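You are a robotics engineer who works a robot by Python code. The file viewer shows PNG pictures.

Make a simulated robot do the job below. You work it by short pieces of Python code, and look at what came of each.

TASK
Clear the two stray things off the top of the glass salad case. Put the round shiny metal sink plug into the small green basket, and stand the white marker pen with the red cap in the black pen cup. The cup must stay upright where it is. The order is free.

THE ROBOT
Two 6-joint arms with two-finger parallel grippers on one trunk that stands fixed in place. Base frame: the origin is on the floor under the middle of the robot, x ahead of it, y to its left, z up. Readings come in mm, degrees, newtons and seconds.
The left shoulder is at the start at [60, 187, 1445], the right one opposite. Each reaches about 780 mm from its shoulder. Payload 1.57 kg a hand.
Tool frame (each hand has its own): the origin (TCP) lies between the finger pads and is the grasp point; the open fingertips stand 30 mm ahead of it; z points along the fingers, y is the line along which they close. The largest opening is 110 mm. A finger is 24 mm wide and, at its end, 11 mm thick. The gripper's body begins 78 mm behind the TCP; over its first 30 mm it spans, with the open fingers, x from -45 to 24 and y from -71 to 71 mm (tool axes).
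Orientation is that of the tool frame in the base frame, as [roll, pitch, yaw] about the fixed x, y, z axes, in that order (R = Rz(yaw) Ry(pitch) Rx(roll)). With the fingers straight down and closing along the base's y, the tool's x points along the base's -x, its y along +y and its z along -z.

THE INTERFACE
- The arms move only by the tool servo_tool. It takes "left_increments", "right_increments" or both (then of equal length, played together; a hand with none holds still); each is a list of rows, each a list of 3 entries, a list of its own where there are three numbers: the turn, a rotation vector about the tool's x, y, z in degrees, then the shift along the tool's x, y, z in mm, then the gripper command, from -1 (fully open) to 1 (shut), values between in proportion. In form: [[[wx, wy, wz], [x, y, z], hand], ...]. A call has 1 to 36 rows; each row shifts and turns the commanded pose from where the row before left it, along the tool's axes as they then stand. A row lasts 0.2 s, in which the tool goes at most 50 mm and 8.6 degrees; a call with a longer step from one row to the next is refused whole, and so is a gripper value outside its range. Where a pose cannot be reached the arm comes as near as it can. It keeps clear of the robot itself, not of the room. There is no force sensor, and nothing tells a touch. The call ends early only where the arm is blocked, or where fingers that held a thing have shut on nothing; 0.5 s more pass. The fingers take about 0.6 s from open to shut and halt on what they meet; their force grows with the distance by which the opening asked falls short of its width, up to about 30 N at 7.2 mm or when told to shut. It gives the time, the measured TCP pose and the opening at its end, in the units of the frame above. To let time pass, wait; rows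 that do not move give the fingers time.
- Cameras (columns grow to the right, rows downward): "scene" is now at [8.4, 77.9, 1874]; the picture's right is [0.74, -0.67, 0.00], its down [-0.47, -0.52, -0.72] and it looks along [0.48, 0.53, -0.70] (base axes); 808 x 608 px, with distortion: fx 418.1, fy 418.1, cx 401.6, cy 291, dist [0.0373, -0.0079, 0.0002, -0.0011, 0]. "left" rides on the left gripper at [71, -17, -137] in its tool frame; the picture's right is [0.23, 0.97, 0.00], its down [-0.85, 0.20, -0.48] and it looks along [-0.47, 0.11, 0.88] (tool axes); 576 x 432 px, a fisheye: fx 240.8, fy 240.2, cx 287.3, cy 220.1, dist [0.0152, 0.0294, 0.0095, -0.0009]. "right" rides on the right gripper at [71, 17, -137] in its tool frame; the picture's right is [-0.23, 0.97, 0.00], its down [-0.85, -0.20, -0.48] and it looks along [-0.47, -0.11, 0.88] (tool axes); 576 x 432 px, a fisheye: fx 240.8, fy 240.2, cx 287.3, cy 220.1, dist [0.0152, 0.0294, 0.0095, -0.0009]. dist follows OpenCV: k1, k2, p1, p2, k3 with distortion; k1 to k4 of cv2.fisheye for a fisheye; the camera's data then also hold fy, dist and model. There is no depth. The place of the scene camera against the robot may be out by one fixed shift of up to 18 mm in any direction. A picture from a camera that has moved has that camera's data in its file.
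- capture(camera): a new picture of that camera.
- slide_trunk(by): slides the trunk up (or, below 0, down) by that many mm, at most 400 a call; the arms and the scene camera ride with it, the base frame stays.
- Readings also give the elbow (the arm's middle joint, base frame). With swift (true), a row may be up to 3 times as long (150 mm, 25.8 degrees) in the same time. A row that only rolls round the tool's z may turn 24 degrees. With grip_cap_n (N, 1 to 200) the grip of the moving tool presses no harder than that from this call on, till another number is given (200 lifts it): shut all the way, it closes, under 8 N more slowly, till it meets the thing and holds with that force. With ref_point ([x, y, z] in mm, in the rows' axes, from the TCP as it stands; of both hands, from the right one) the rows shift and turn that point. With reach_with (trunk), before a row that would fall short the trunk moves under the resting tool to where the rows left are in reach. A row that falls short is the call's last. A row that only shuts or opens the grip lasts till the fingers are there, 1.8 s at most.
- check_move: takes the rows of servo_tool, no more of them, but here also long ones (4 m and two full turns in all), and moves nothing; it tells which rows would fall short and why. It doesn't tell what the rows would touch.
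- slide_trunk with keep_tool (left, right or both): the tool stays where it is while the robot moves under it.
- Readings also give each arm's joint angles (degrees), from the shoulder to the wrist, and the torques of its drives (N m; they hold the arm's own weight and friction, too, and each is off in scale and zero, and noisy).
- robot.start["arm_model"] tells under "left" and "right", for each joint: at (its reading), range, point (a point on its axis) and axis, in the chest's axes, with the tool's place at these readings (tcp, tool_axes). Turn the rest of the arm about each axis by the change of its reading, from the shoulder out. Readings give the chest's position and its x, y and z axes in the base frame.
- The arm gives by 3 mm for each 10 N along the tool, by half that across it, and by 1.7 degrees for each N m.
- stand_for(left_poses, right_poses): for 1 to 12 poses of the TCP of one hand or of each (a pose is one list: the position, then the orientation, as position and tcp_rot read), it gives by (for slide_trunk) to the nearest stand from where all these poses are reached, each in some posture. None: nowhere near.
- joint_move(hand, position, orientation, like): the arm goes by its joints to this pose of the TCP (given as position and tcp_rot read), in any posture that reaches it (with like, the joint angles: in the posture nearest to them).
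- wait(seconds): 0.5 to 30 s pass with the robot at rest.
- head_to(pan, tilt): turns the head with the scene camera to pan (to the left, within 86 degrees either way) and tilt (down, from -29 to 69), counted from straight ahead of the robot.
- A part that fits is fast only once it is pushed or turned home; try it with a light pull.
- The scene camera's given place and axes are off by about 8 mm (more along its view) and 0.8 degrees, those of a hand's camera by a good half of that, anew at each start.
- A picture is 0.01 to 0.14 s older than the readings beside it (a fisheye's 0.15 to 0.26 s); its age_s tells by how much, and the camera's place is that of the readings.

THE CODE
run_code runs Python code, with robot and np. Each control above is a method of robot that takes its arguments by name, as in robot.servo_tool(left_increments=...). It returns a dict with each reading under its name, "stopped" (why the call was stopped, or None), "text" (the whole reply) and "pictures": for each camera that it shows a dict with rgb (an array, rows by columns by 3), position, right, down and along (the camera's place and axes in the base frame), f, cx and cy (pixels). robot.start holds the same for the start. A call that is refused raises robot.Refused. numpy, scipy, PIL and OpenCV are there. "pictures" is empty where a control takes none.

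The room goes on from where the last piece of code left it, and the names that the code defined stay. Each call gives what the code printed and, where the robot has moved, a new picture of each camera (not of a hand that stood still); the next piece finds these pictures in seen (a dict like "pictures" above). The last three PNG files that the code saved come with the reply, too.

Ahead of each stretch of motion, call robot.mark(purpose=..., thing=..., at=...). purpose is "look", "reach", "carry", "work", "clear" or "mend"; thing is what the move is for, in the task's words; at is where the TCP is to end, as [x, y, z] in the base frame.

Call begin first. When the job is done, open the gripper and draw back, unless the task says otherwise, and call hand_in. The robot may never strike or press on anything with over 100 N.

Request:
begin()

```text
The code runs in /workdir/runs/start0.
time_s: 0.0
left_position: [65.1, 445.4, 1599.3]
left_tcp_rot: [-179.9, -0.1, 180.0]
left_width: 109.9
left_joint angles: [88.8, -0.5, 0.0, 71.7, 0.0, 108.9, -88.8]
left_joint torques: [0.2, -4.8, 0.0, -4.4, -0.06, 0.03, -0.01]
left_elbow: [63.0, 220.4, 1730.6]
right_position: [281.0, 17.7, 1601.6]
right_tcp_rot: [-180.0, 0.2, -179.9]
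right_width: 109.9
right_joint angles: [-42.7, 9.0, 0.0, 59.6, -0.1, 111.3, 42.5]
right_joint torques: [-0.03, -10.14, -0.5, -4.77, -0.04, 0.03, 0.0]
right_elbow: [118.7, -136.8, 1722.4]
trunk travel left (down, up): [-973.0, 17.0]
chest position: [0.2, 1.0, 1443.4]
chest axes: [[1.0, 0.0, 0.0003], [0.0, 1.0, -0.0011], [-0.0003, 0.0011, 1.0]]
head pan, tilt: [47.8, 44.1]
at 0 s; pictures: scene, right, left
```

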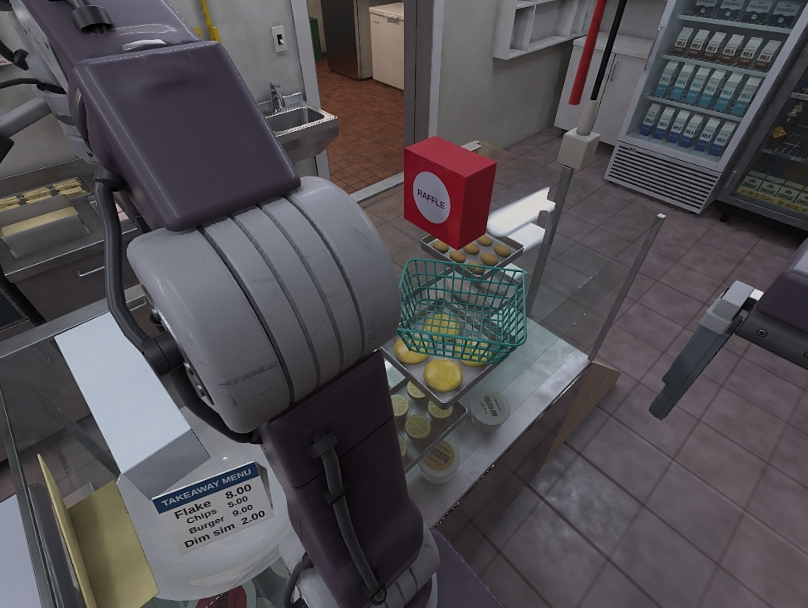

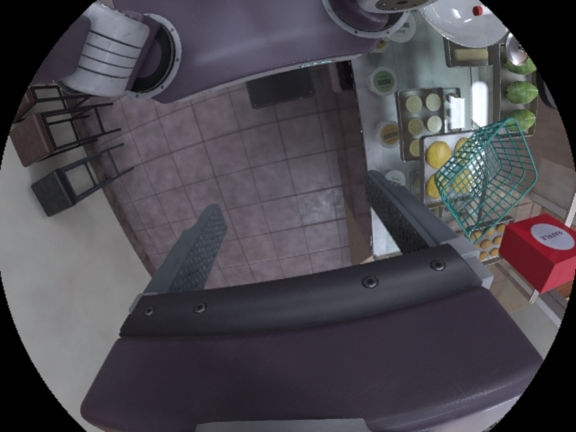

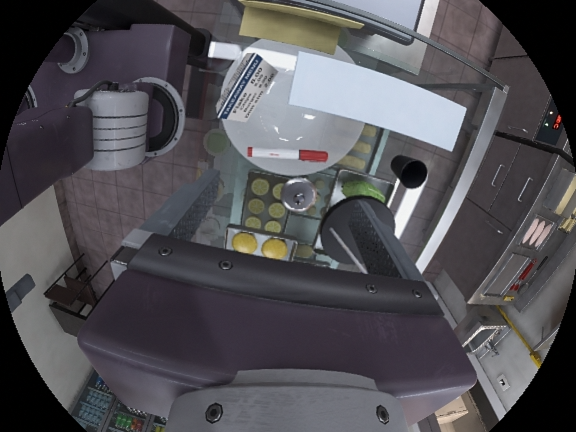

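```python
from PIL import Image
import cv2
st=robot.start
for k,v in st.items():
    if k not in('pictures','text'): print(k,v)
for c,p in st['pictures'].items():
    print(c,{k:v for k,v in p.items() if k!='rgb'})
def sv(p,name,box=None,s=2):
    im=Image.fromarray(p['rgb'])
    if box: im=im.crop(box)
    im=im.resize((int(im.width*s),int(im.height*s)),Image.LANCZOS); im.save(name)
sv(st['pictures']['left'],'l.png',(180,20,500,290),4)
sv(st['pictures']['right'],'r.png',(340,0,576,300),4)
sv(st['pictures']['scene'],'s.png',None,2)
```

```text
stopped None
time_s 0.0
left_position [65.1, 445.4, 1599.3]
left_tcp_rot [-179.9, -0.1, 180.0]
left_width 109.9
left_joint angles [88.8, -0.5, 0.0, 71.7, 0.0, 108.9, -88.8]
left_joint torques [0.2, -4.8, 0.0, -4.4, -0.06, 0.03, -0.01]
left_elbow [63.0, 220.4, 1730.6]
right_position [281.0, 17.7, 1601.6]
right_tcp_rot [-180.0, 0.2, -179.9]
right_width 109.9
right_joint angles [-42.7, 9.0, 0.0, 59.6, -0.1, 111.3, 42.5]
right_joint torques [-0.03, -10.14, -0.5, -4.77, -0.04, 0.03, 0.0]
right_elbow [118.7, -136.8, 1722.4]
trunk travel left (down, up) [-973.0, 17.0]
chest position [0.2, 1.0, 1443.4]
chest axes [[1.0, 0.0, 0.0003], [0.0, 1.0, -0.0011], [-0.0003, 0.0011, 1.0]]
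head pan, tilt [47.8, 44.1]
arm_model {'left': {'at': [88.81, -0.54, 0.0, 71.69, 0.0, 108.86, -88.81], 'range': [[-129.0, 129.0], [-18.0, 155.0], [0.0, 0.0], [2.0, 147.0], [-164.0, 164.0], [-55.0, 115.0], [-172.0, 172.0]], 'point': [[60.4, 185.9, -99.5], [60.4, 185.8, 0.5], [60.4, 184.9, 86.2], [61.1, 216.2, 286.5], [62.5, 281.4, 344.2], [65.9, 443.0, 399.6], [65.8, 443.1, 329.6]], 'axis': [[0.0003, -0.0011, 1.0], [-0.9998, 0.0207, 0.0003], [0.0, 0.0, 0.0], [-0.9998, 0.0207, 0.0003], [-0.0197, -0.9458, -0.3242], [-0.9998, 0.0207, 0.0003], [0.0003, -0.001, 1.0]], 'slides': [False, False, False, False, False, False, False], 'tcp': [65.8, 443.3, 156.6], 'tool_axes': [[-1.0, 0.0, 0.0003], [0.0, 1.0, 0.001], [-0.0003, 0.001, -1.0]]}, 'right': {'at': [-42.67, 8.98, 0.0, 59.59, -0.08, 111.33, 42.53], 'range': [[-129.0, 129.0], [-18.0, 155.0], [0.0, 0.0], [2.0, 147.0], [-164.0, 164.0], [-55.0, 115.0], [-172.0, 172.0]], 'point': [[60.4, -188.8, -99.9], [60.4, -188.9, 0.1], [70.3, -180.0, 84.8], [117.5, -136.7, 277.1], [163.6, -94.3, 337.6], [280.6, 13.5, 400.2], [280.7, 13.6, 330.2]], 'axis': [[-0.0003, 0.0011, -1.0], [-0.6777, 0.7353, 0.001], [0.0, 0.0, 0.0], [-0.6777, 0.7353, 0.001], [0.6846, 0.6304, 0.3659], [-0.6773, 0.7357, -0.0004], [0.0019, 0.0013, -1.0]], 'slides': [False, False, False, False, False, False, False], 'tcp': [281.1, 13.8, 157.2], 'tool_axes': [[-1.0, -0.0018, -0.0019], [-0.0018, 1.0, 0.0013], [0.0019, 0.0013, -1.0]]}}
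scene {'position': array([   8.4,   77.9, 1874. ]), 'right': array([ 0.7404, -0.6722,  0.0009]), 'down': array([-0.4674, -0.5158, -0.7179]), 'along': array([ 0.4831,  0.5311, -0.6961]), 'f': 418.1, 'cx': 401.6, 'cy': 291.0, 'fy': 418.1, 'dist': array([ 0.0373, -0.0079,  0.0002, -0.0011,  0.    ]), 'model': 'radial', 'age_s': 0.026}
right {'position': array([ 207.5,   33. , 1739.6]), 'right': array([ 0.2259,  0.9741, -0.0011]), 'down': array([ 0.854 , -0.1976,  0.4814]), 'along': array([ 0.4688, -0.1097, -0.8765]), 'f': 240.8, 'cx': 287.3, 'cy': 220.1, 'fy': 240.2, 'dist': array([ 0.0152,  0.0294,  0.0095, -0.0009]), 'model': 'fisheye', 'age_s': 0.177}
left {'position': array([  -7.1,  431. , 1737.6]), 'right': array([-0.2264,  0.974 , -0.0021]), 'down': array([0.8556, 0.2   , 0.4775]), 'along': array([ 0.4655,  0.1063, -0.8786]), 'f': 240.8, 'cx': 287.3, 'cy': 220.1, 'fy': 240.2, 'dist': array([ 0.0152,  0.0294,  0.0095, -0.0009]), 'model': 'fisheye', 'age_s': 0.231}
at 0 s; pictures: l.png, r.png, s.png
```

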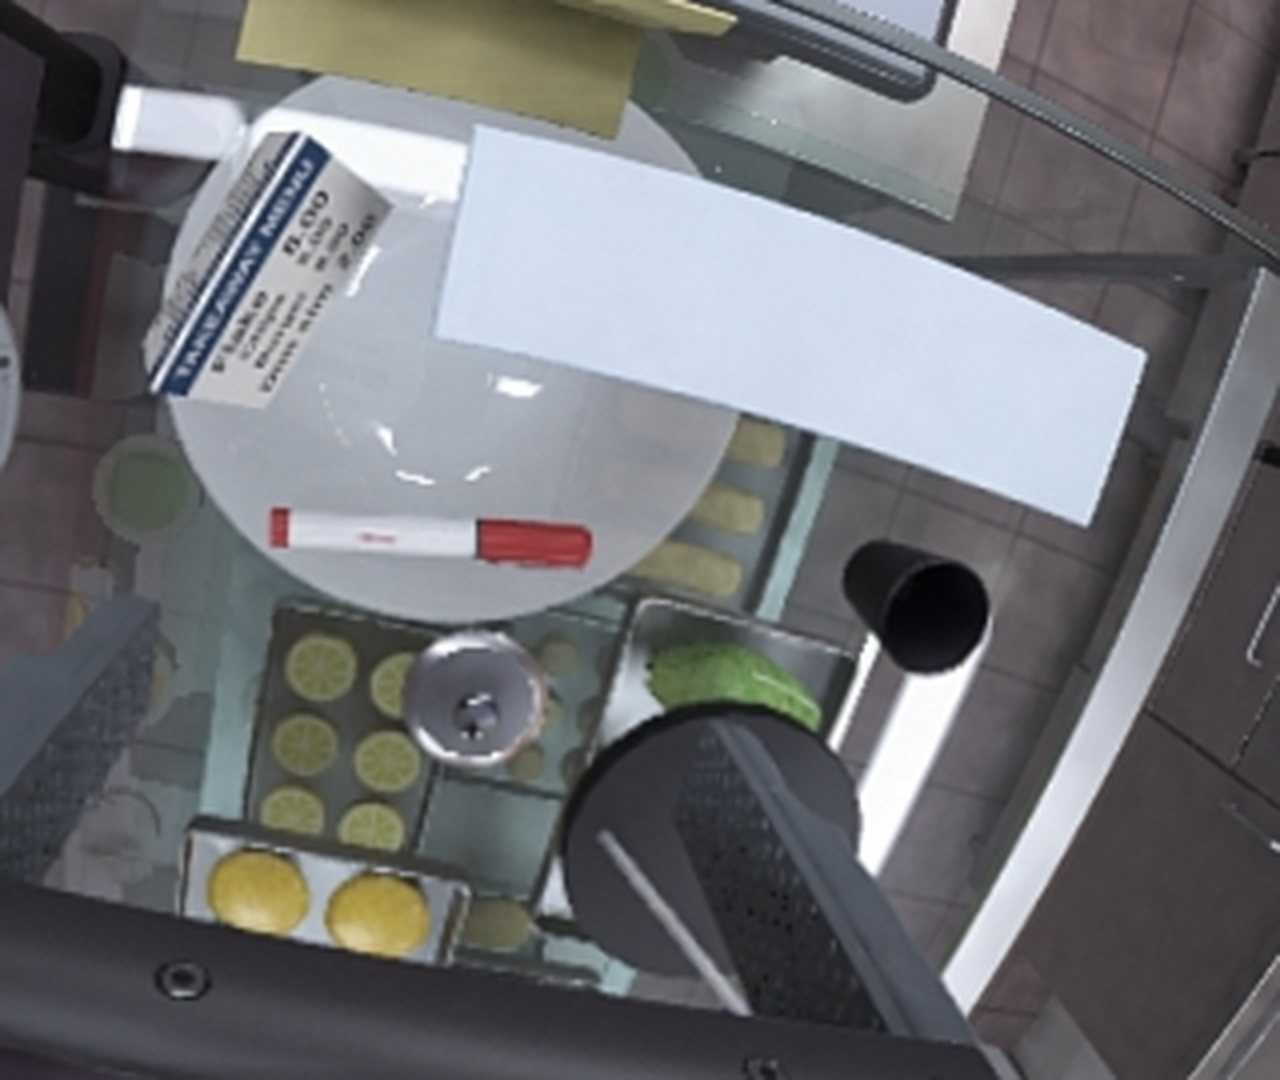

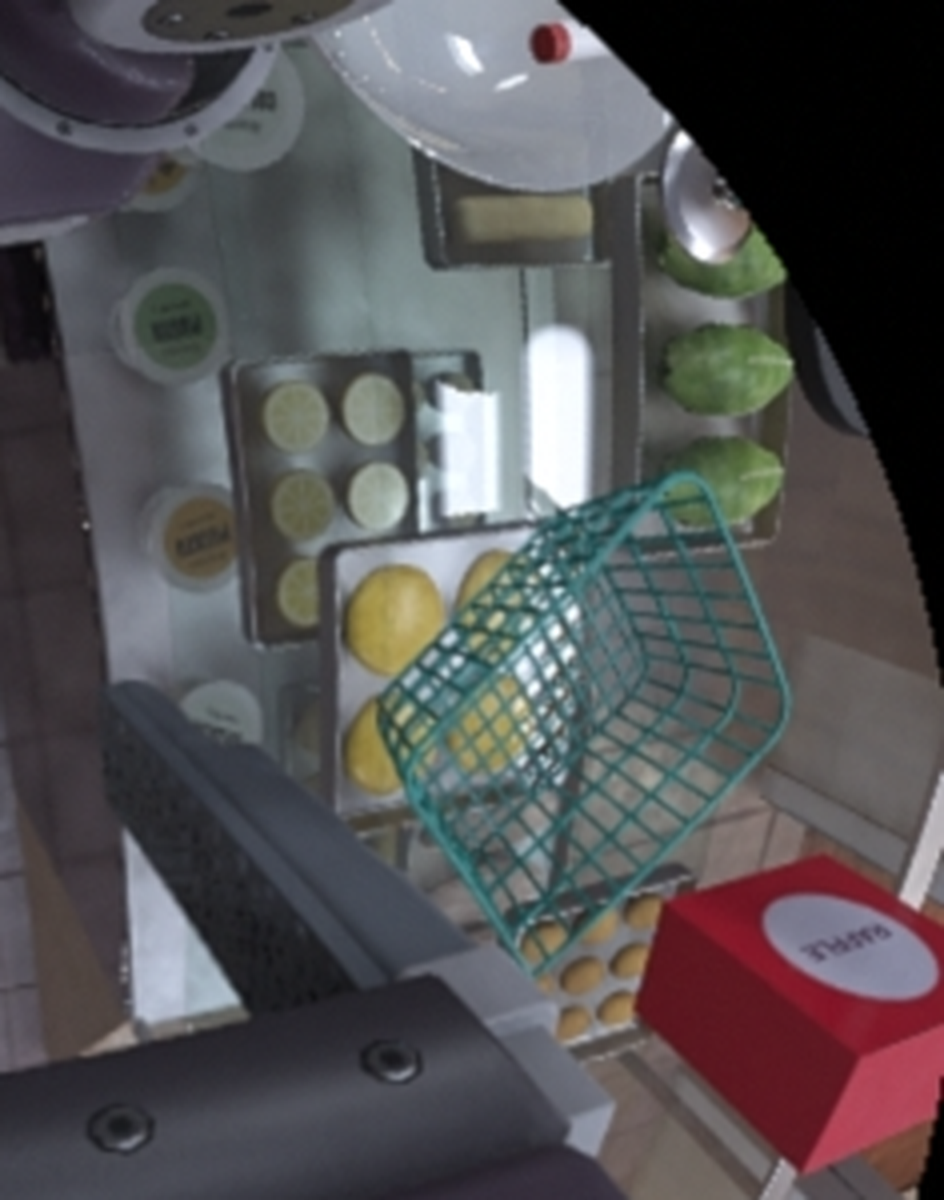

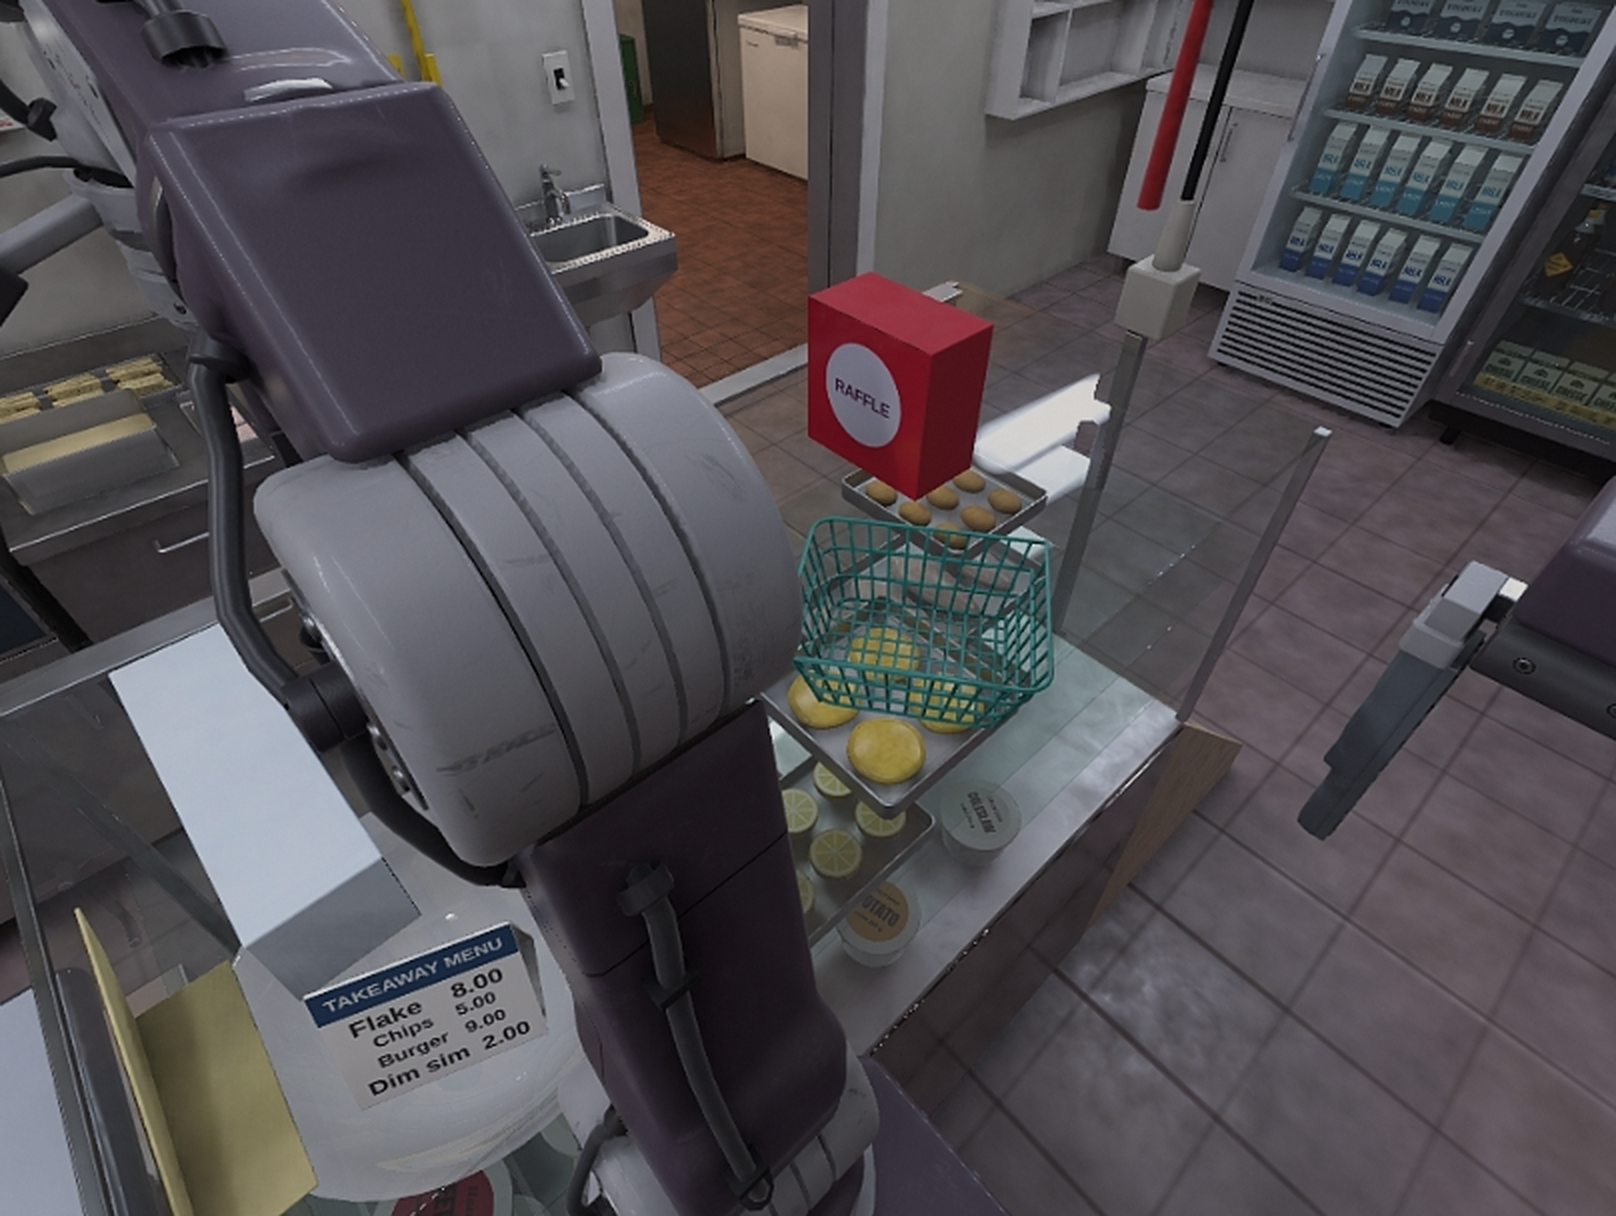

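```python
from scipy.spatial.transform import Rotation as Rot
def KD(p):
    return np.array([[p['f'],0,p['cx']],[0,p['fy'],p['cy']],[0,0,1.]]),np.array(p['dist'],float)
def RC(p): return np.array([p['right'],p['down'],p['along']]).T
def ray(p,uv):
    K,D=KD(p); pt=np.array([[uv]],float)
    if p['model']=='fisheye':
        x=(uv[0]-p['cx'])/p['f']; y=(uv[1]-p['cy'])/p['fy']; rd=np.hypot(x,y)
        th=rd
        for i in range(30):
            t2=th*th
            g=th*(1+D[0]*t2+D[1]*t2**2+D[2]*t2**3+D[3]*t2**4)-rd
            dg=1+3*D[0]*t2+5*D[1]*t2**2+7*D[2]*t2**3+9*D[3]*t2**4
            th-=g/dg
        d=np.array([np.sin(th)*x/max(rd,1e-9),np.sin(th)*y/max(rd,1e-9),np.cos(th)])
    else:
        n=cv2.undistortPoints(pt,K,D)[0,0]; d=np.array([n[0],n[1],1.])
    d=RC(p)@d
    return np.array(p['position'],float),d/np.linalg.norm(d)
def proj(p,P):
    K,D=KD(p); P=np.atleast_2d(np.array(P,float))
    c=(P-p['position'])@RC(p)
    if p['model']=='fisheye':
        r=np.hypot(c[:,0],c[:,1]); th=np.arctan2(r,c[:,2]); t2=th*th
        rd=th*(1+D[0]*t2+D[1]*t2**2+D[2]*t2**3+D[3]*t2**4)
        r=np.maximum(r,1e-9)
        return np.c_[p['cx']+p['f']*rd*c[:,0]/r,p['cy']+p['fy']*rd*c[:,1]/r]
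    return cv2.projectPoints(c,np.zeros(3),np.zeros(3),K,D)[0][:,0]
def tri(*obs):
    A=np.zeros((3,3));b=np.zeros(3);rs=[]
    for p,uv in obs:
        o,d=ray(p,uv);M=np.eye(3)-np.outer(d,d);A+=M;b+=M@o;rs.append((o,M))
    X=np.linalg.solve(A,b)
    return X.round(1),[round(float(np.linalg.norm(M@(X-o))),1) for o,M in rs]
def onz(p,uv,z):
    o,d=ray(p,uv); return (o+d*(z-o[2])/d[2]).round(1)
L0,R0,S0=[st['pictures'][c] for c in('left','right','scene')]
l=lambda x,y:(L0,(180+x/4-.5,20+y/4-.5))
r=lambda x,y:(R0,(340+x/4-.5,y/4-.5))
s=lambda x,y:(S0,(x/2-.5,y/2-.5))
print('tail',tri(l(272,527),r(545,42)))
print('knob',tri(l(476,715),r(725,190)))
print('menu top R',tri(l(166,396),s(512,924)))
print('menu top L',tri(l(308,135),s(304,997)))
print('menu bot R',tri(l(265,407),s(547,1035)))
print('menu bot L',tri(l(392,206),s(362,1108)))
print('box',tri(l(475,125),s(247,948)),tri(l(435,334),s(383,858)),tri(l(1146,354),s(110,674)))
print('basket', tri(r(690,470),s(800,665)),tri(r(535,980),s(1052,690)),tri(r(790,720),s(820,520)),tri(r(535,980),s(1047,540)),tri(r(402,785),s(1050,688)))
print('raffle',tri(r(822,857),s(809,436)),tri(r(665,903),s(915,500)),tri(r(857,1060),s(931,356)),tri(r(805,1172),s(993,322)))
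```

```text
tail (array([  89.7,  386.2, 1349.8]), [1.8, 1.8])
knob (array([ 152. ,  487.7, 1353.6]), [2.2, 2.2])
menu top R (array([  31.5,  345.4, 1400.2]), [4.4, 4.4])
menu top L (array([ -65. ,  377.7, 1408.9]), [5.4, 5.4])
menu bot R (array([  33.6,  353.6, 1237.8]), [20.0, 20.0])
menu bot L (array([ -78.5,  395.7, 1232.1]), [18.2, 18.2])
box (array([ -80.2,  428.9, 1402.6]), [4.8, 4.8]) (array([  -6.5,  432.3, 1402.2]), [3.5, 3.5]) (array([ -88.3,  693.3, 1407. ]), [4.0, 4.0])
basket (array([ 262.1,  358.7, 1441.6]), [9.2, 9.2]) (array([ 313. ,  181.6, 1568.8]), [44.0, 44.0]) (array([ 389. ,  473.5, 1425.6]), [7.2, 7.2]) (array([ 494.4,  321.7, 1436.2]), [4.5, 4.5]) (array([ 379.7,  235.1, 1428. ]), [6.2, 6.2])
raffle (array([ 538.9,  648.9, 1354.5]), [8.3, 8.3]) (array([ 532.7,  487.7, 1361.9]), [7.2, 7.2]) (array([ 539.5,  493.9, 1511.5]), [5.5, 5.5]) (array([ 610.6,  485.4, 1520. ]), [3.6, 3.6])
at 0 s; pictures: none, as the robot has not moved
```

```python
def ortho(p,z,xr,yr,res=1.0,grid=50):
    # image: right = +y, down = +x
    xs=np.arange(xr[0],xr[1],res); ys=np.arange(yr[0],yr[1],res)
    X,Y=np.meshgrid(xs,ys,indexing='ij')
    uv=proj(p,np.c_[X.ravel(),Y.ravel(),np.full(X.size,z)]).astype(np.float32).reshape(*X.shape,2)
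    im=cv2.remap(p['rgb'],uv[...,0],uv[...,1],cv2.INTER_CUBIC)
    im=np.ascontiguousarray(im)
    for gx in range(int(np.ceil(xr[0]/grid))*grid,xr[1],grid):
        v=int((gx-xr[0])/res); cv2.line(im,(0,v),(12,v),(255,255,0),1); cv2.putText(im,str(gx),(14,v+4),0,.4,(255,255,0),1)
        for gy in range(int(np.ceil(yr[0]/grid))*grid,yr[1],grid):
            u=int((gy-yr[0])/res); cv2.circle(im,(u,v),1,(255,255,0),-1)
    for gy in range(int(np.ceil(yr[0]/grid))*grid,yr[1],grid):
        u=int((gy-yr[0])/res); cv2.putText(im,str(gy),(u-12,12),0,.4,(255,255,0),1)
    return im
Image.fromarray(ortho(L0,1345,(-200,420),(250,900),0.55)).save('o.png')
for n,o,z in [('tail',l(270,527),1350),('tip',l(593,547),1350),('capjoin',l(478,540),1350),('plug',l(476,697),1348),('plugL',l(403,697),1348),('plugR',l(549,697),1348),('cupbot',l(880,578),1341),('cuptop',l(934,614),1440),('cuptopL',l(882,614),1440),('cuptopR',l(989,614),1440),('disc',l(712,838),1350),('discL',l(565,838),1350)]:
    print(n,onz(*o,z))
sv(L0,'l.png',None,2.5)
```

```text
tail [  88.1  384.6 1350. ]
tip [  66.4  515.6 1350. ]
capjoin [  75.1  468.8 1350. ]
plug [ 143.8  485.3 1348. ]
plugL [ 151.   454.3 1348. ]
plugR [ 136.3  516.4 1348. ]
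cupbot [  45.1  649.3 1341. ]
cuptop [  37.9  620.5 1440. ]
cuptopL [  43.7  600.7 1440. ]
cuptopR [  31.3  642.4 1440. ]
disc [ 186.6  613.7 1350. ]
discL [ 202.6  543.5 1350. ]
at 0 s; pictures: o.png, l.png
```

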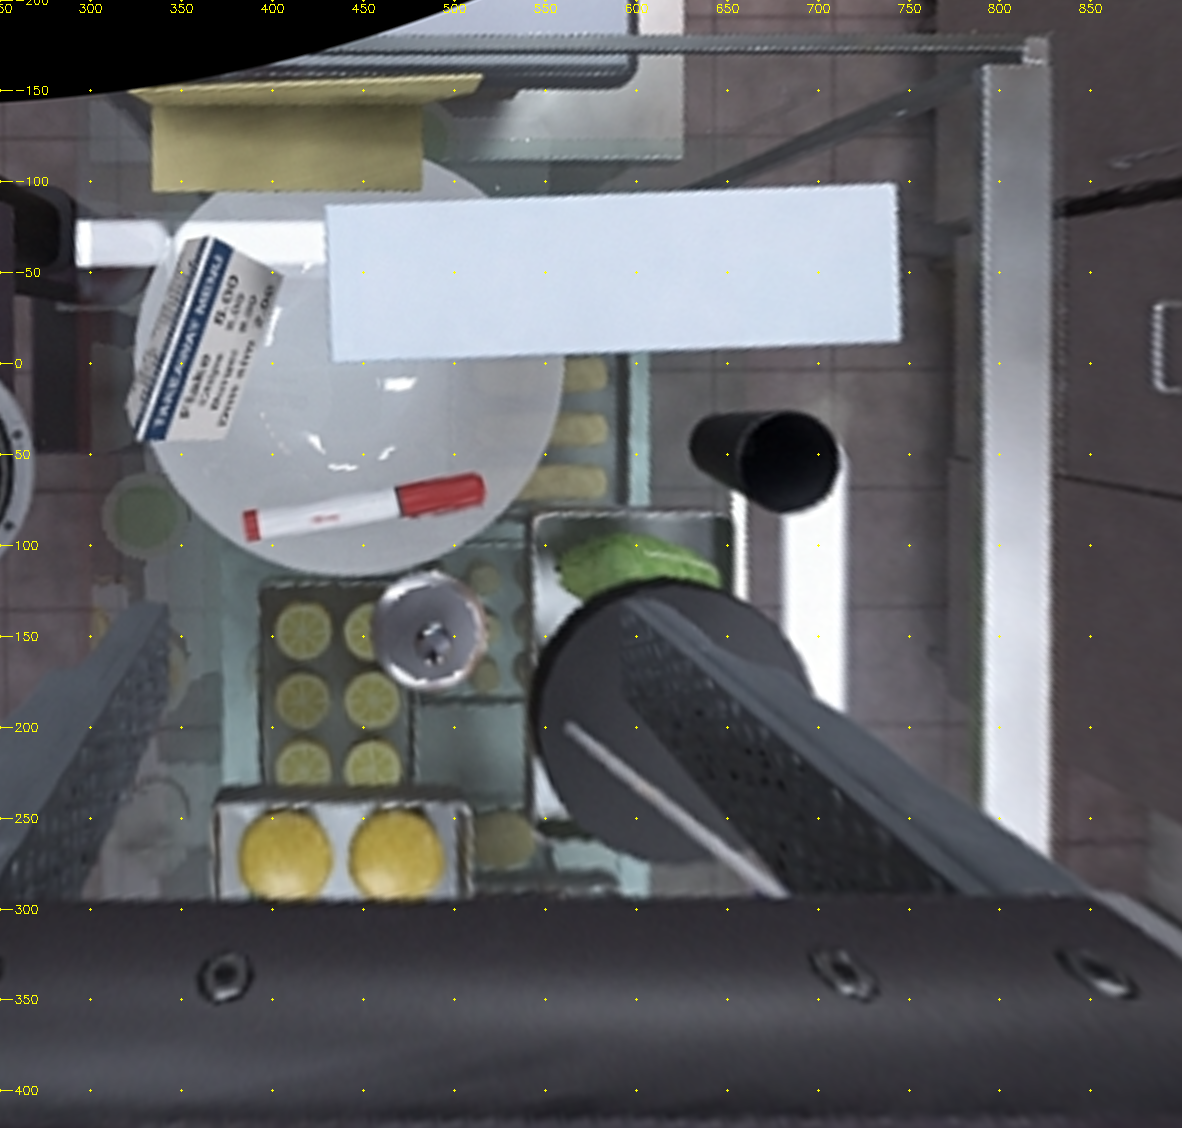

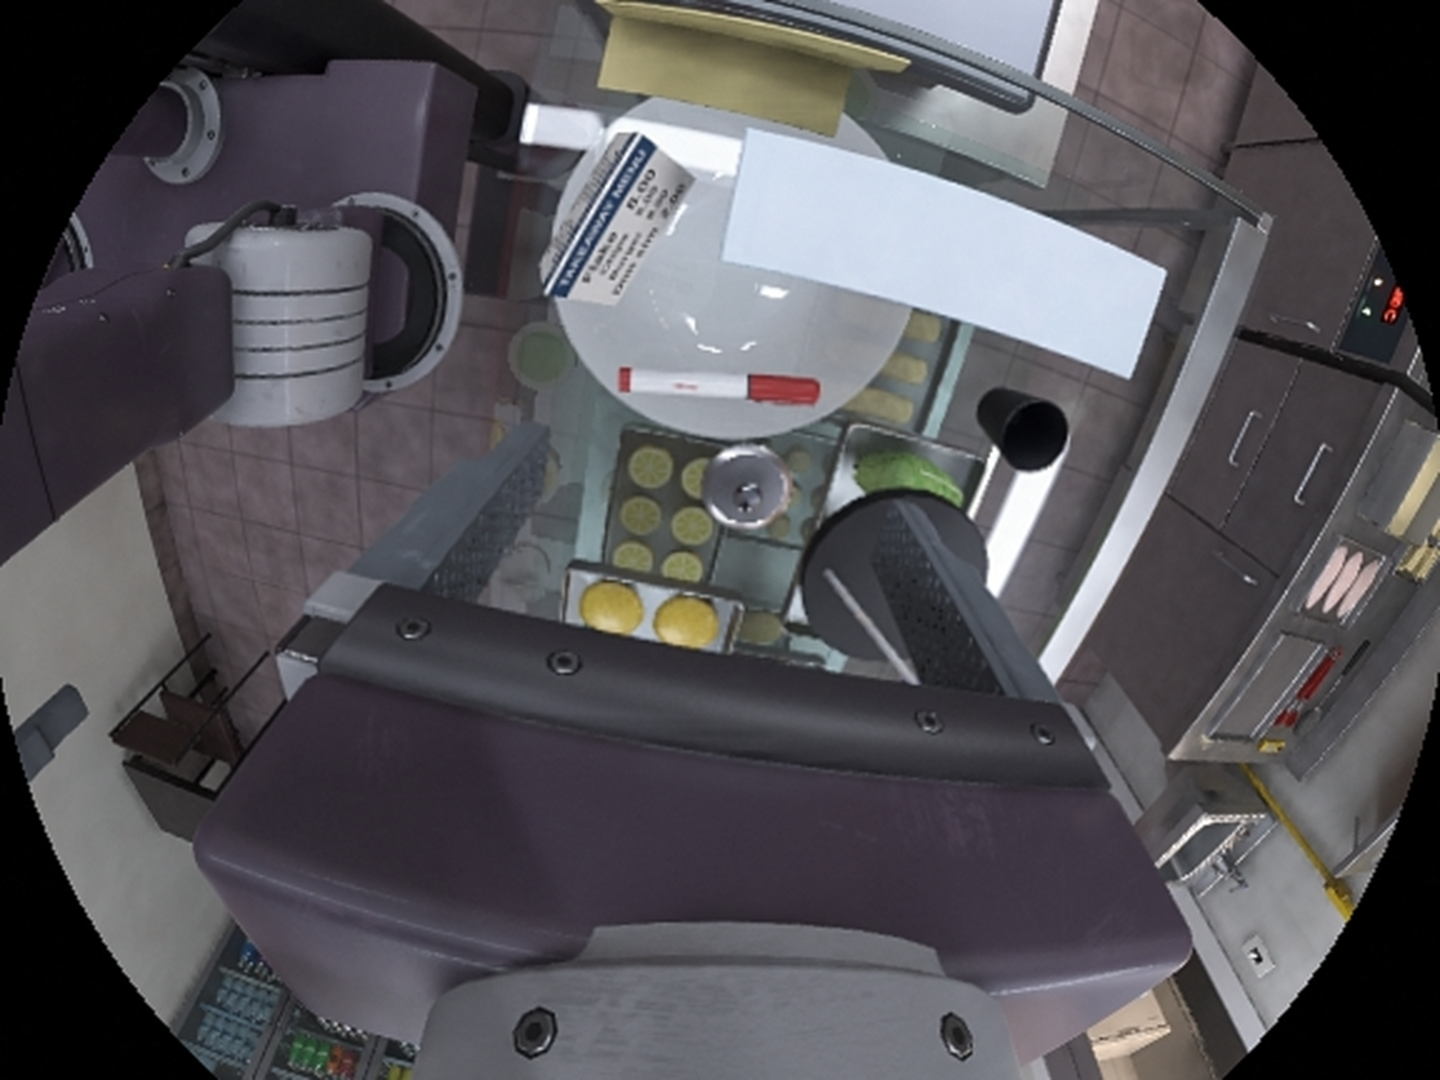

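```python
def cap(c,n=1):
    ps=[robot.capture(camera=c)['pictures'][c] for i in range(n)]
    p=dict(ps[-1]); p['rgb']=np.mean([q['rgb'].astype(float) for q in ps],0).round().astype(np.uint8); return p
def svg(p,name,box,s,g=0.7):
    q=dict(p); q['rgb']=(255*(p['rgb']/255.)**g).astype(np.uint8); sv(q,name,box,s)
La=cap('left',3);Ra=cap('right',3)
svg(La,'l.png',(270,140,450,290),7)
svg(Ra,'r.png',(456,0,576,130),8)
svg(S0,'s.png',(630,260,808,430),6)
from scipy.optimize import least_squares
AM=st['arm_model']['left']
chest0=np.array(st['chest position']);CA=np.array(st['chest axes']).T
def fk(q,chest=None,pts=False):
    chest=chest0 if chest is None else chest
    R=np.eye(3);t=np.zeros(3);P=[]
    for i in range(7):
        a=np.array(AM['axis'][i]);p=np.array(AM['point'][i])
        P.append(chest+CA@(R@p+t))
        if np.linalg.norm(a)<.5: continue
        Ri=Rot.from_rotvec(a/np.linalg.norm(a)*np.radians(q[i]-AM['at'][i])).as_matrix()
        t=t+R@(p-Ri@p);R=R@Ri
    pos=chest+CA@(R@np.array(AM['tcp'])+t);Rt=CA@R@np.array(AM['tool_axes']).T
    return (pos,Rt,np.array(P)) if pts else (pos,Rt)
def ik(pos,R,q0,chest=None):
    idx=[0,1,3,4,5,6]
    def f(x):
        q=np.zeros(7);q[idx]=x;p,Rq=fk(q,chest)
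        return np.r_[p-pos,200*Rot.from_matrix(Rq@R.T).as_rotvec()]
    o=least_squares(f,np.array(q0,float)[idx]);q=np.zeros(7);q[idx]=o.x
    return q.round(1),round(float(np.linalg.norm(o.fun)),1)
Rz=lambda a:Rot.from_euler('z',a,degrees=True).as_matrix()
Ry=lambda a:Rot.from_euler('y',a,degrees=True).as_matrix()
Rx=lambda a:Rot.from_euler('x',a,degrees=True).as_matrix()
RD=np.diag([-1.,1,-1])
q0=st['left_joint angles']
print(fk(q0)[0])
print('plug',ik(np.array([144,485,1373]),Rz(25)@RD,q0))
print('basket',ik(np.array([381,347,1380]),Rz(40)@RD,q0),ik(np.array([381,347,1500]),Rz(40)@RD,q0))
for name,flip in(('cam near',0),('cam far',180)):
  for t in (0,20,30,40):
    Rg=Rz(99.5)@Ry(t)@RD@Rz(flip)
    qq=list(q0);qq[6]=-165 if flip else 10
    print(name,t,Rg[:,2].round(2),ik(np.array([71,490,1350])-22*Rg[:,2],Rg,qq))
    for yaw in (92,105,120):
        Rp=Rz(yaw)@Ry(t-90)@RD@Rz(flip)
        qq[5]=30
        print('    ',yaw,ik(np.array([45,650,1453])-22*Rp[:,2],Rp,qq),ik(np.array([45,650,1560])-22*Rp[:,2],Rp,qq))
```

```text
[  65.99624749  444.38768067 1599.31272697]
plug (array([ 74.4,   9.2,   0. , 112.7,  -0. ,  58.1, -49.4]), 0.0)
basket (array([26.5, 17.7,  0. , 99. , -0. , 63.4, 13.5]), 0.0) (array([26.5, 15.1,  0. , 75.2, -0. , 89.7, 13.5]), 0.0)
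cam near 0 [ 0.  0. -1.] (array([ 88. ,   8.1,   0. , 114.4,  -0. ,  57.5,  11.5]), 0.0)
     92 (array([ 91.8,  21.1,   0. , 151.8,   0.2, -82.9,  -0. ]), 0.0) (array([ 9.180e+01, -4.400e+00,  0.000e+00,  1.444e+02,  2.000e-01,
       -5.010e+01, -1.000e-01]), 0.0)
     105 (array([ 75.6,  22.3,   0. , 148.2,  29.7, -81.7,  -4.7]), 0.0) (array([ 75.6,  -1.5,   0. , 141.2,  36.4, -55.7, -22.5]), 0.0)
     120 (array([ 63.4,  26.6,   0. , 136.9,  57.7, -81. , -13.9]), 0.0) (array([ 63.4,   6.9,   0. , 130.8,  64. , -68.2, -37.2]), 0.0)
cam near 20 [ 0.06 -0.34 -0.94] (array([90.7, 25.8,  0. , 91.9,  3. , 82.1,  7.9]), 0.0)
     92 (array([ 91.8,   1.5,   0. , 142.9,   0.3, -34.4,  -0.2]), 0.0) (array([ 91.8, -11.9,   0. , 127.8,   1.5,  -5.9,  -1.5]), 0.0)
     105 (array([ 77.6,   3.8,   0. , 139.9,  42.6, -39.7, -25.2]), 0.0) (array([ 77.6,  -9.1,   0. , 125.2,  82.1, -25.9, -71.2]), 0.0)
     120 (array([ 66.2,  10.8,   0. , 130.2,  74. , -52. , -40. ]), 0.0) (array([ 66.3,  -0.8,   0. , 116.6, -85. ,  49.5, 107.4]), 0.0)
cam near 30 [ 0.08 -0.49 -0.87] (array([91.5, 35.4,  0. , 80. ,  4. , 94.3,  7.2]), 0.0)
     92 (array([ 91.8,  -1.5,   0. , 133.9,   0.6, -12.4,  -0.5]), 0.0) (array([ 91.8, -10. ,   0. , 116.3,  -0.6,  13.7,   0.6]), 0.0)
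     105 (array([ 79.7,   0.6,   0. , 131.4,  67.5, -23.6, -52.3]), 0.0) (array([ 79.7,  -7.7,   0. , 114.1, -55. ,  26.8,  65.2]), 0.0)
     120 (array([ 69.4,   7.3,   0. , 123.1,  92.1, -42. , -61.5]), 0.0) (array([ 69.4,  -0.4,   0. , 106.4, -63.8,  48.2,  84.9]), 0.0)
cam near 40 [ 0.11 -0.63 -0.77] (array([ 92.1,  45.5,   0. ,  67.5,   4.9, 106.8,   7.1]), 0.0)
     92 (array([ 91.9,  -0.6,   0. , 123. ,  -0.8,   7.6,   0.9]), 0.0) (array([ 91.9,  -5.3,   0. , 103.1,  -0.2,  32.2,   0.3]), 0.0)
     105 (array([ 82.1,   1.1,   0. , 121. , -60.5,  20. ,  74.1]), 0.0) (array([ 82.1,  -3.5,   0. , 101.2, -28.8,  38.2,  38.5]), 0.0)
     120 (array([ 73.4,   6.8,   0. , 114. , -63.1,  38.6,  91.3]), 0.0) (array([ 73.3,   2.6,   0. ,  94.4, -44.1,  53.1,  64.5]), 0.0)
cam far 0 [ 0.  0. -1.] (array([  88. ,    8.1,    0. ,  114.4,   -0. ,   57.5, -168.5]), 0.0)
     92 (array([  91.8,   21.1,    0. ,  151.8,    0.2,  -82.9, -180. ]), 0.0) (array([  91.8,   -4.4,    0. ,  144.4,    0.2,  -50. , -180.1]), 0.0)
     105 (array([  75.7,   22.3,    0. ,  148.2,   29.7,  -81.7, -184.7]), 0.0) (array([  75.7,   -1.5,    0. ,  141.2,   36.4,  -55.7, -202.5]), 0.0)
     120 (array([  63.4,   26.6,    0. ,  136.9,   57.7,  -81. , -193.9]), 0.0) (array([  63.4,    6.9,    0. ,  130.8,   64. ,  -68.2, -217.2]), 0.0)
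cam far 20 [ 0.06 -0.34 -0.94] (array([  90.7,   25.9,    0. ,   91.9,    3. ,   82.1, -172.1]), 0.0)
     92 (array([  91.8,    1.5,    0. ,  142.9,    0.3,  -34.4, -180.2]), 0.0) (array([  91.8,  -11.9,    0. ,  127.8,    1.4,   -5.9, -181.4]), 0.0)
     105 (array([  77.6,    3.8,    0. ,  139.9,   42.6,  -39.7, -205.2]), 0.0) (array([ 77.6,  -9.2,   0. , 125.2, -97.9,  25.8, -71.2]), 0.0)
     120 (array([  66.3,   10.8,    0. ,  130.2, -106. ,   52. ,  -40. ]), 0.0) (array([ 66.3,  -0.8,   0. , 116.6, -85. ,  49.5, -72.7]), 0.0)
cam far 30 [ 0.08 -0.49 -0.87] (array([  91.5,   35.4,    0. ,   80. ,    4. ,   94.3, -172.8]), 0.0)
     92 (array([  91.9,   -1.5,    0. ,  133.9,    0.6,  -12.4, -180.5]), 0.0) (array([  91.9,  -10. ,    0. ,  116.3,   -0.5,   13.7, -179.4]), 0.0)
     105 (array([  79.7,    0.6,    0. ,  131.4,   67.5,  -23.6, -232.4]), 0.0) (array([  79.7,   -7.7,    0. ,  114.1,  -55. ,   26.8, -114.8]), 0.0)
     120 (array([ 69.5,   7.3,   0. , 123.1, -87.9,  42. , -61.5]), 0.0) (array([ 69.5,  -0.4,   0. , 106.4, -63.8,  48.2, -95.1]), 0.0)
cam far 40 [ 0.11 -0.63 -0.77] (array([  92.1,   45.5,    0. ,   67.5,    4.9,  106.8, -172.9]), 0.0)
     92 (array([  91.9,   -0.6,    0. ,  123. ,   -0.7,    7.6, -179.2]), 0.0) (array([  91.9,   -5.3,    0. ,  103.1,   -0.2,   32.2, -179.8]), 0.0)
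     105 (array([  82.1,    1.1,    0. ,  121. , -240.4,  -20. ,   74. ]), 0.0) (array([  82.1,   -3.4,    0. ,  101.2,  -28.8,   38.2, -141.5]), 0.0)
     120 (array([ 73.4,   6.8,   0. , 114. , -63.1,  38.6, -88.8]), 0.0) (array([  73.4,    2.6,    0. ,   94.3,  -44.1,   53.1, -115.6]), 0.0)
at 0 s; pictures: l.png, r.png, s.png
```

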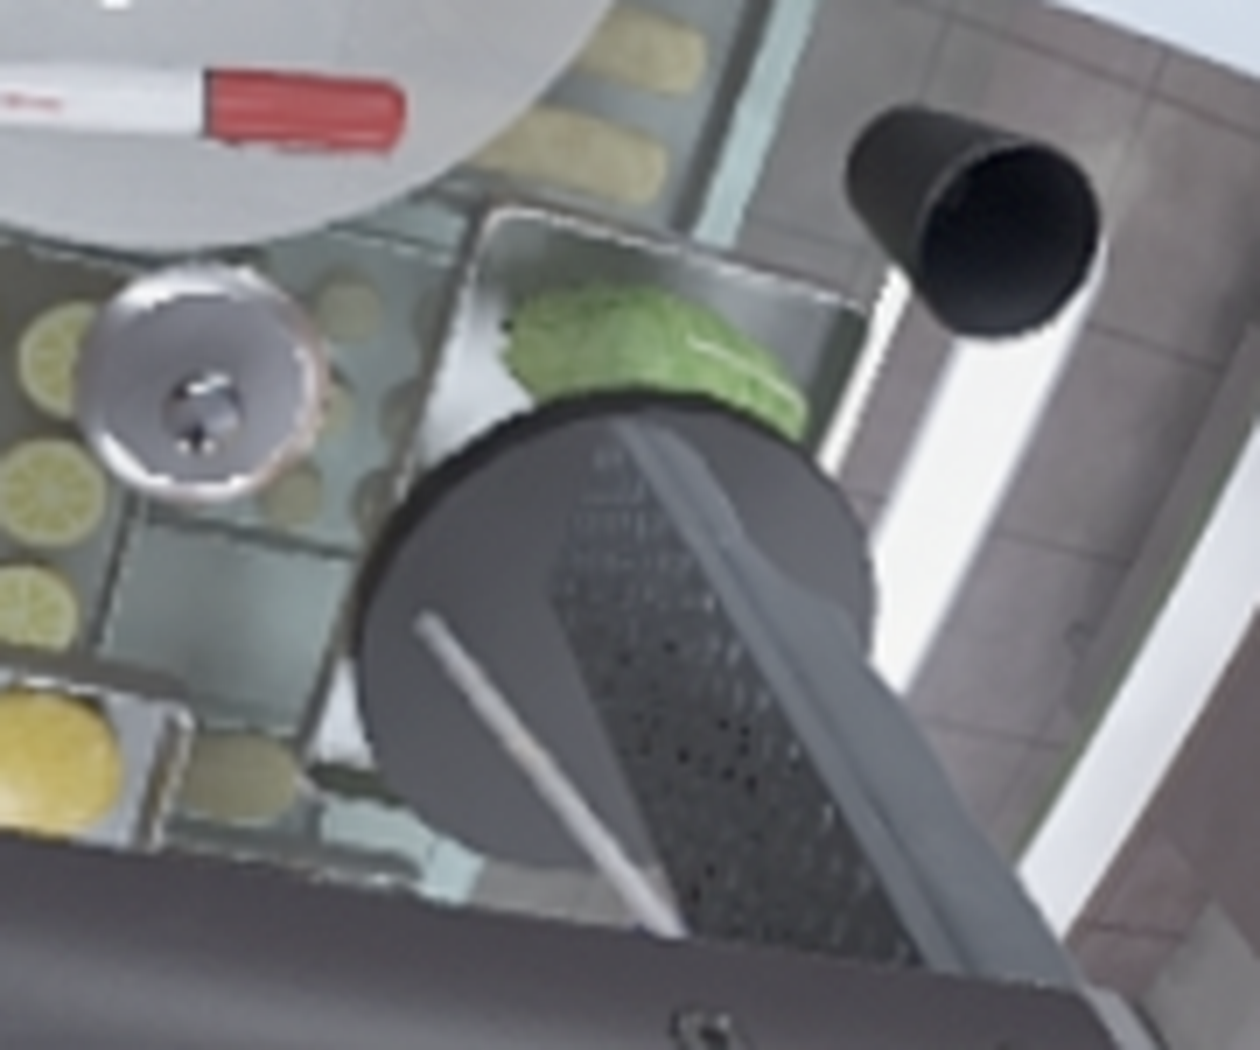

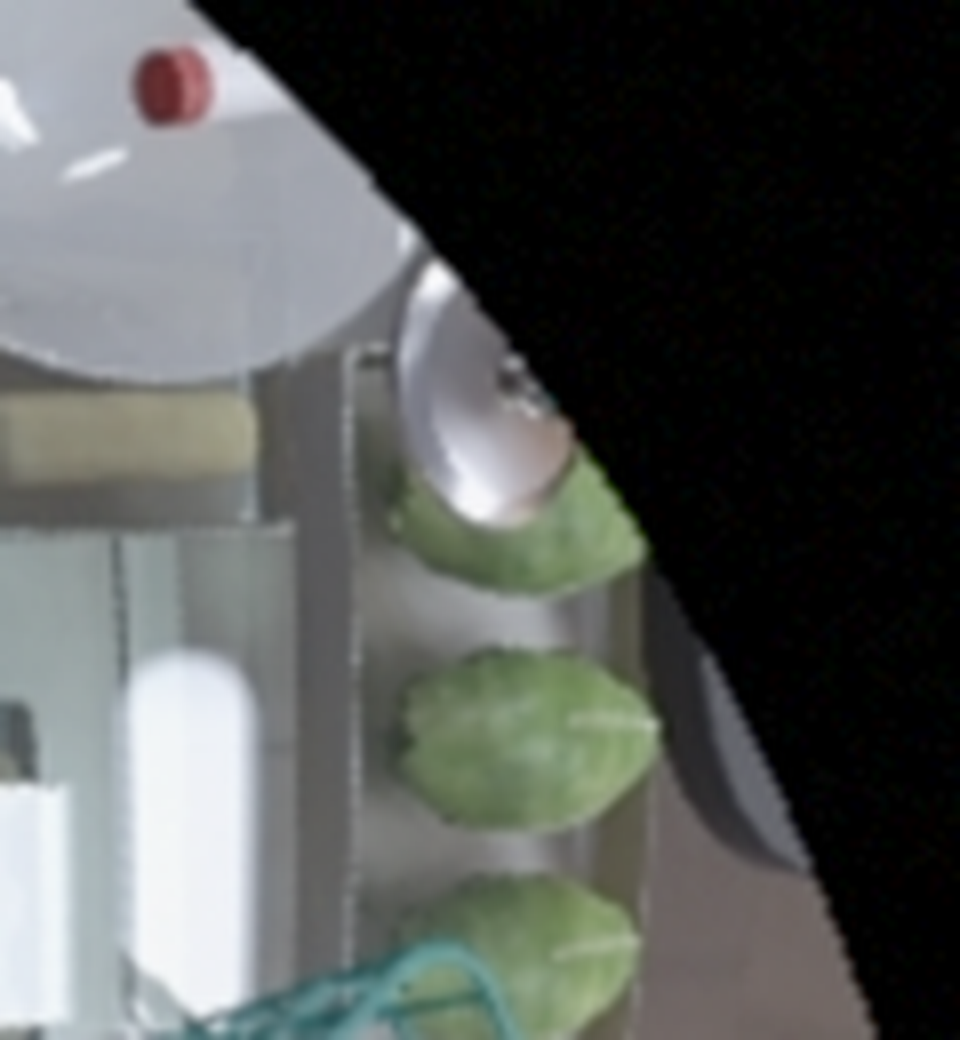

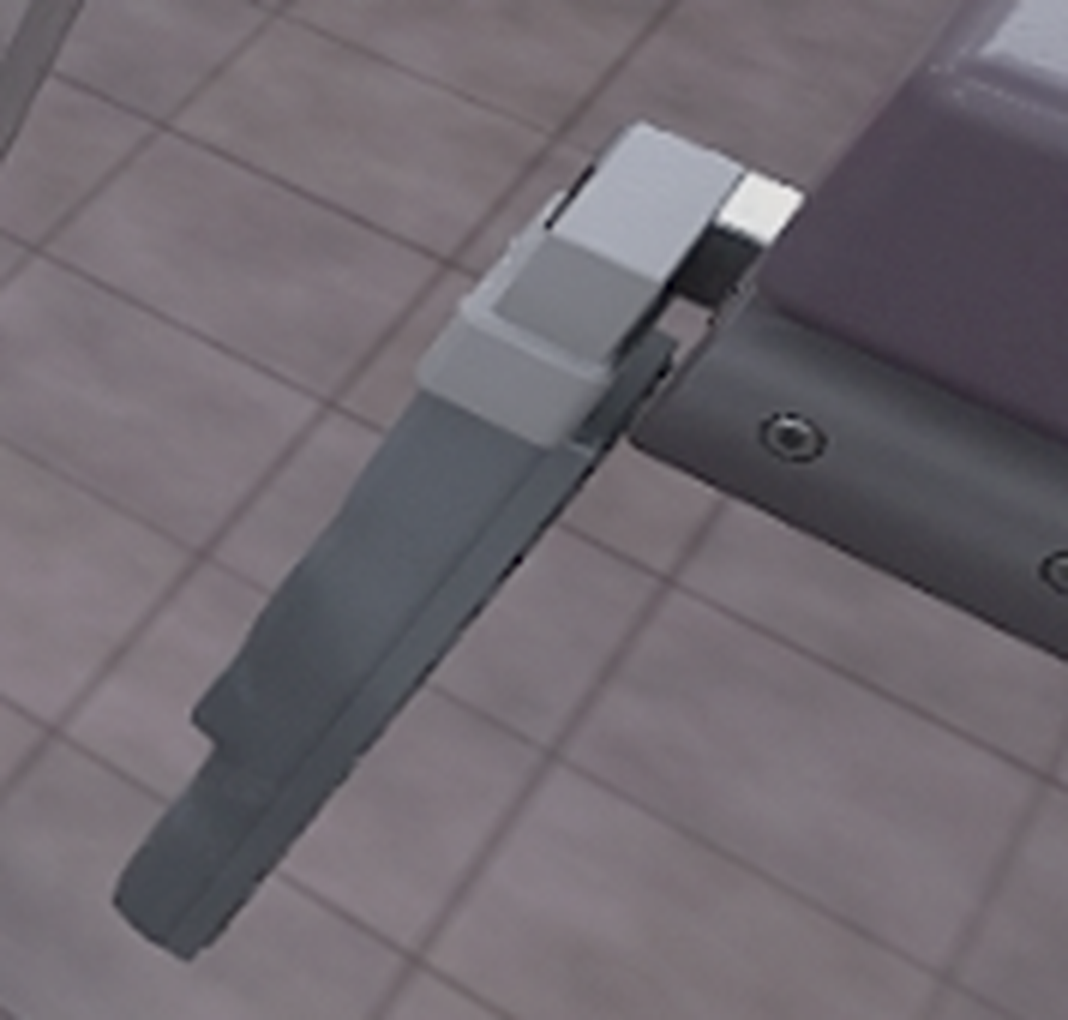

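```python
np.set_printoptions(suppress=True,precision=2,linewidth=160)
from scipy.spatial.transform import Slerp
from scipy.interpolate import PchipInterpolator
last=st; gcur=-1.0
def pose(r=None):
    r=r or last
    return np.array(r['left_position'],float),Rot.from_euler('xyz',r['left_tcp_rot'],degrees=True).as_matrix()
G=lambda w:float(np.clip(1-2*w/110,-1,1))
def rows_from(poses):
    p,R=pose();rows=[]
    for P,Q,g in poses:
        rows.append([np.degrees(Rot.from_matrix(R.T@Q).as_rotvec()).tolist(),(R.T@(np.array(P,float)-p)).tolist(),float(g)]);p,R=np.array(P,float),Q
    return rows
def path(wps,v=35,w=7):
    p,R=pose();P=np.array([p]+[np.array(a[0],float) for a in wps]);Rs=Rot.from_matrix([R]+[a[1] for a in wps]);gs=[gcur]+[a[2] for a in wps]
    d=[max(np.linalg.norm(P[i+1]-P[i])/v,np.degrees((Rs[i].inv()*Rs[i+1]).magnitude())/w,1e-3) for i in range(len(wps))]
    T=np.r_[0,np.cumsum(d)];f=PchipInterpolator(T,P);sl=Slerp(T,Rs)
    n=int(np.ceil(T[-1]))+1
    while True:
        k=np.ones(n)
        if n>2:k[0]=k[-1]=.5
        ts=np.minimum(np.cumsum(k)/k.sum()*T[-1],T[-1])
        ps=[(f(t),sl(t).as_matrix(),np.interp(t,T,gs)) for t in ts]
        rw=rows_from(ps)
        if all(np.linalg.norm(a[0])<8.5 and np.linalg.norm(a[1])<49 for a in rw): return ps
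        n+=1
def show(r):
    print('stopped',r['stopped'],'t',r['time_s'],r['left_position'],r['left_tcp_rot'],'w',r['left_width'],'q',r['left_joint angles'],'tq',r['left_joint torques'],'chest',r.get('chest position'))
def run(ps,**kw):
    global last,gcur
    r=robot.servo_tool(left_increments=rows_from(ps),**kw);last=r;gcur=ps[-1][2];show(r);return r
Rp=Rz(20)@RD
ps=path([([139,481,1470],Rp,G(86))])
print(robot.check_move(left_increments=rows_from(ps))['text'])
robot.mark(purpose='reach',thing='round shiny metal sink plug',at=[139,481,1470])
r1=run(ps)
L1=cap('left');S1=cap('scene')
svg(L1,'l.png',(150,60,510,330),4)
```

```text
every row is in reach
stopped None t 2.8 [140.3, 480.3, 1473.3] [180.0, 0.3, -160.0] w 85.1 q [74.9, 2.9, 0.0, 97.4, 0.2, 79.5, -55.1] tq [-0.04, -6.25, -0.02, -4.72, -0.05, 0.01, 0.02] chest [0.4, 1.0, 1443.4]
at 3 s; pictures: scene, left, l.png
```

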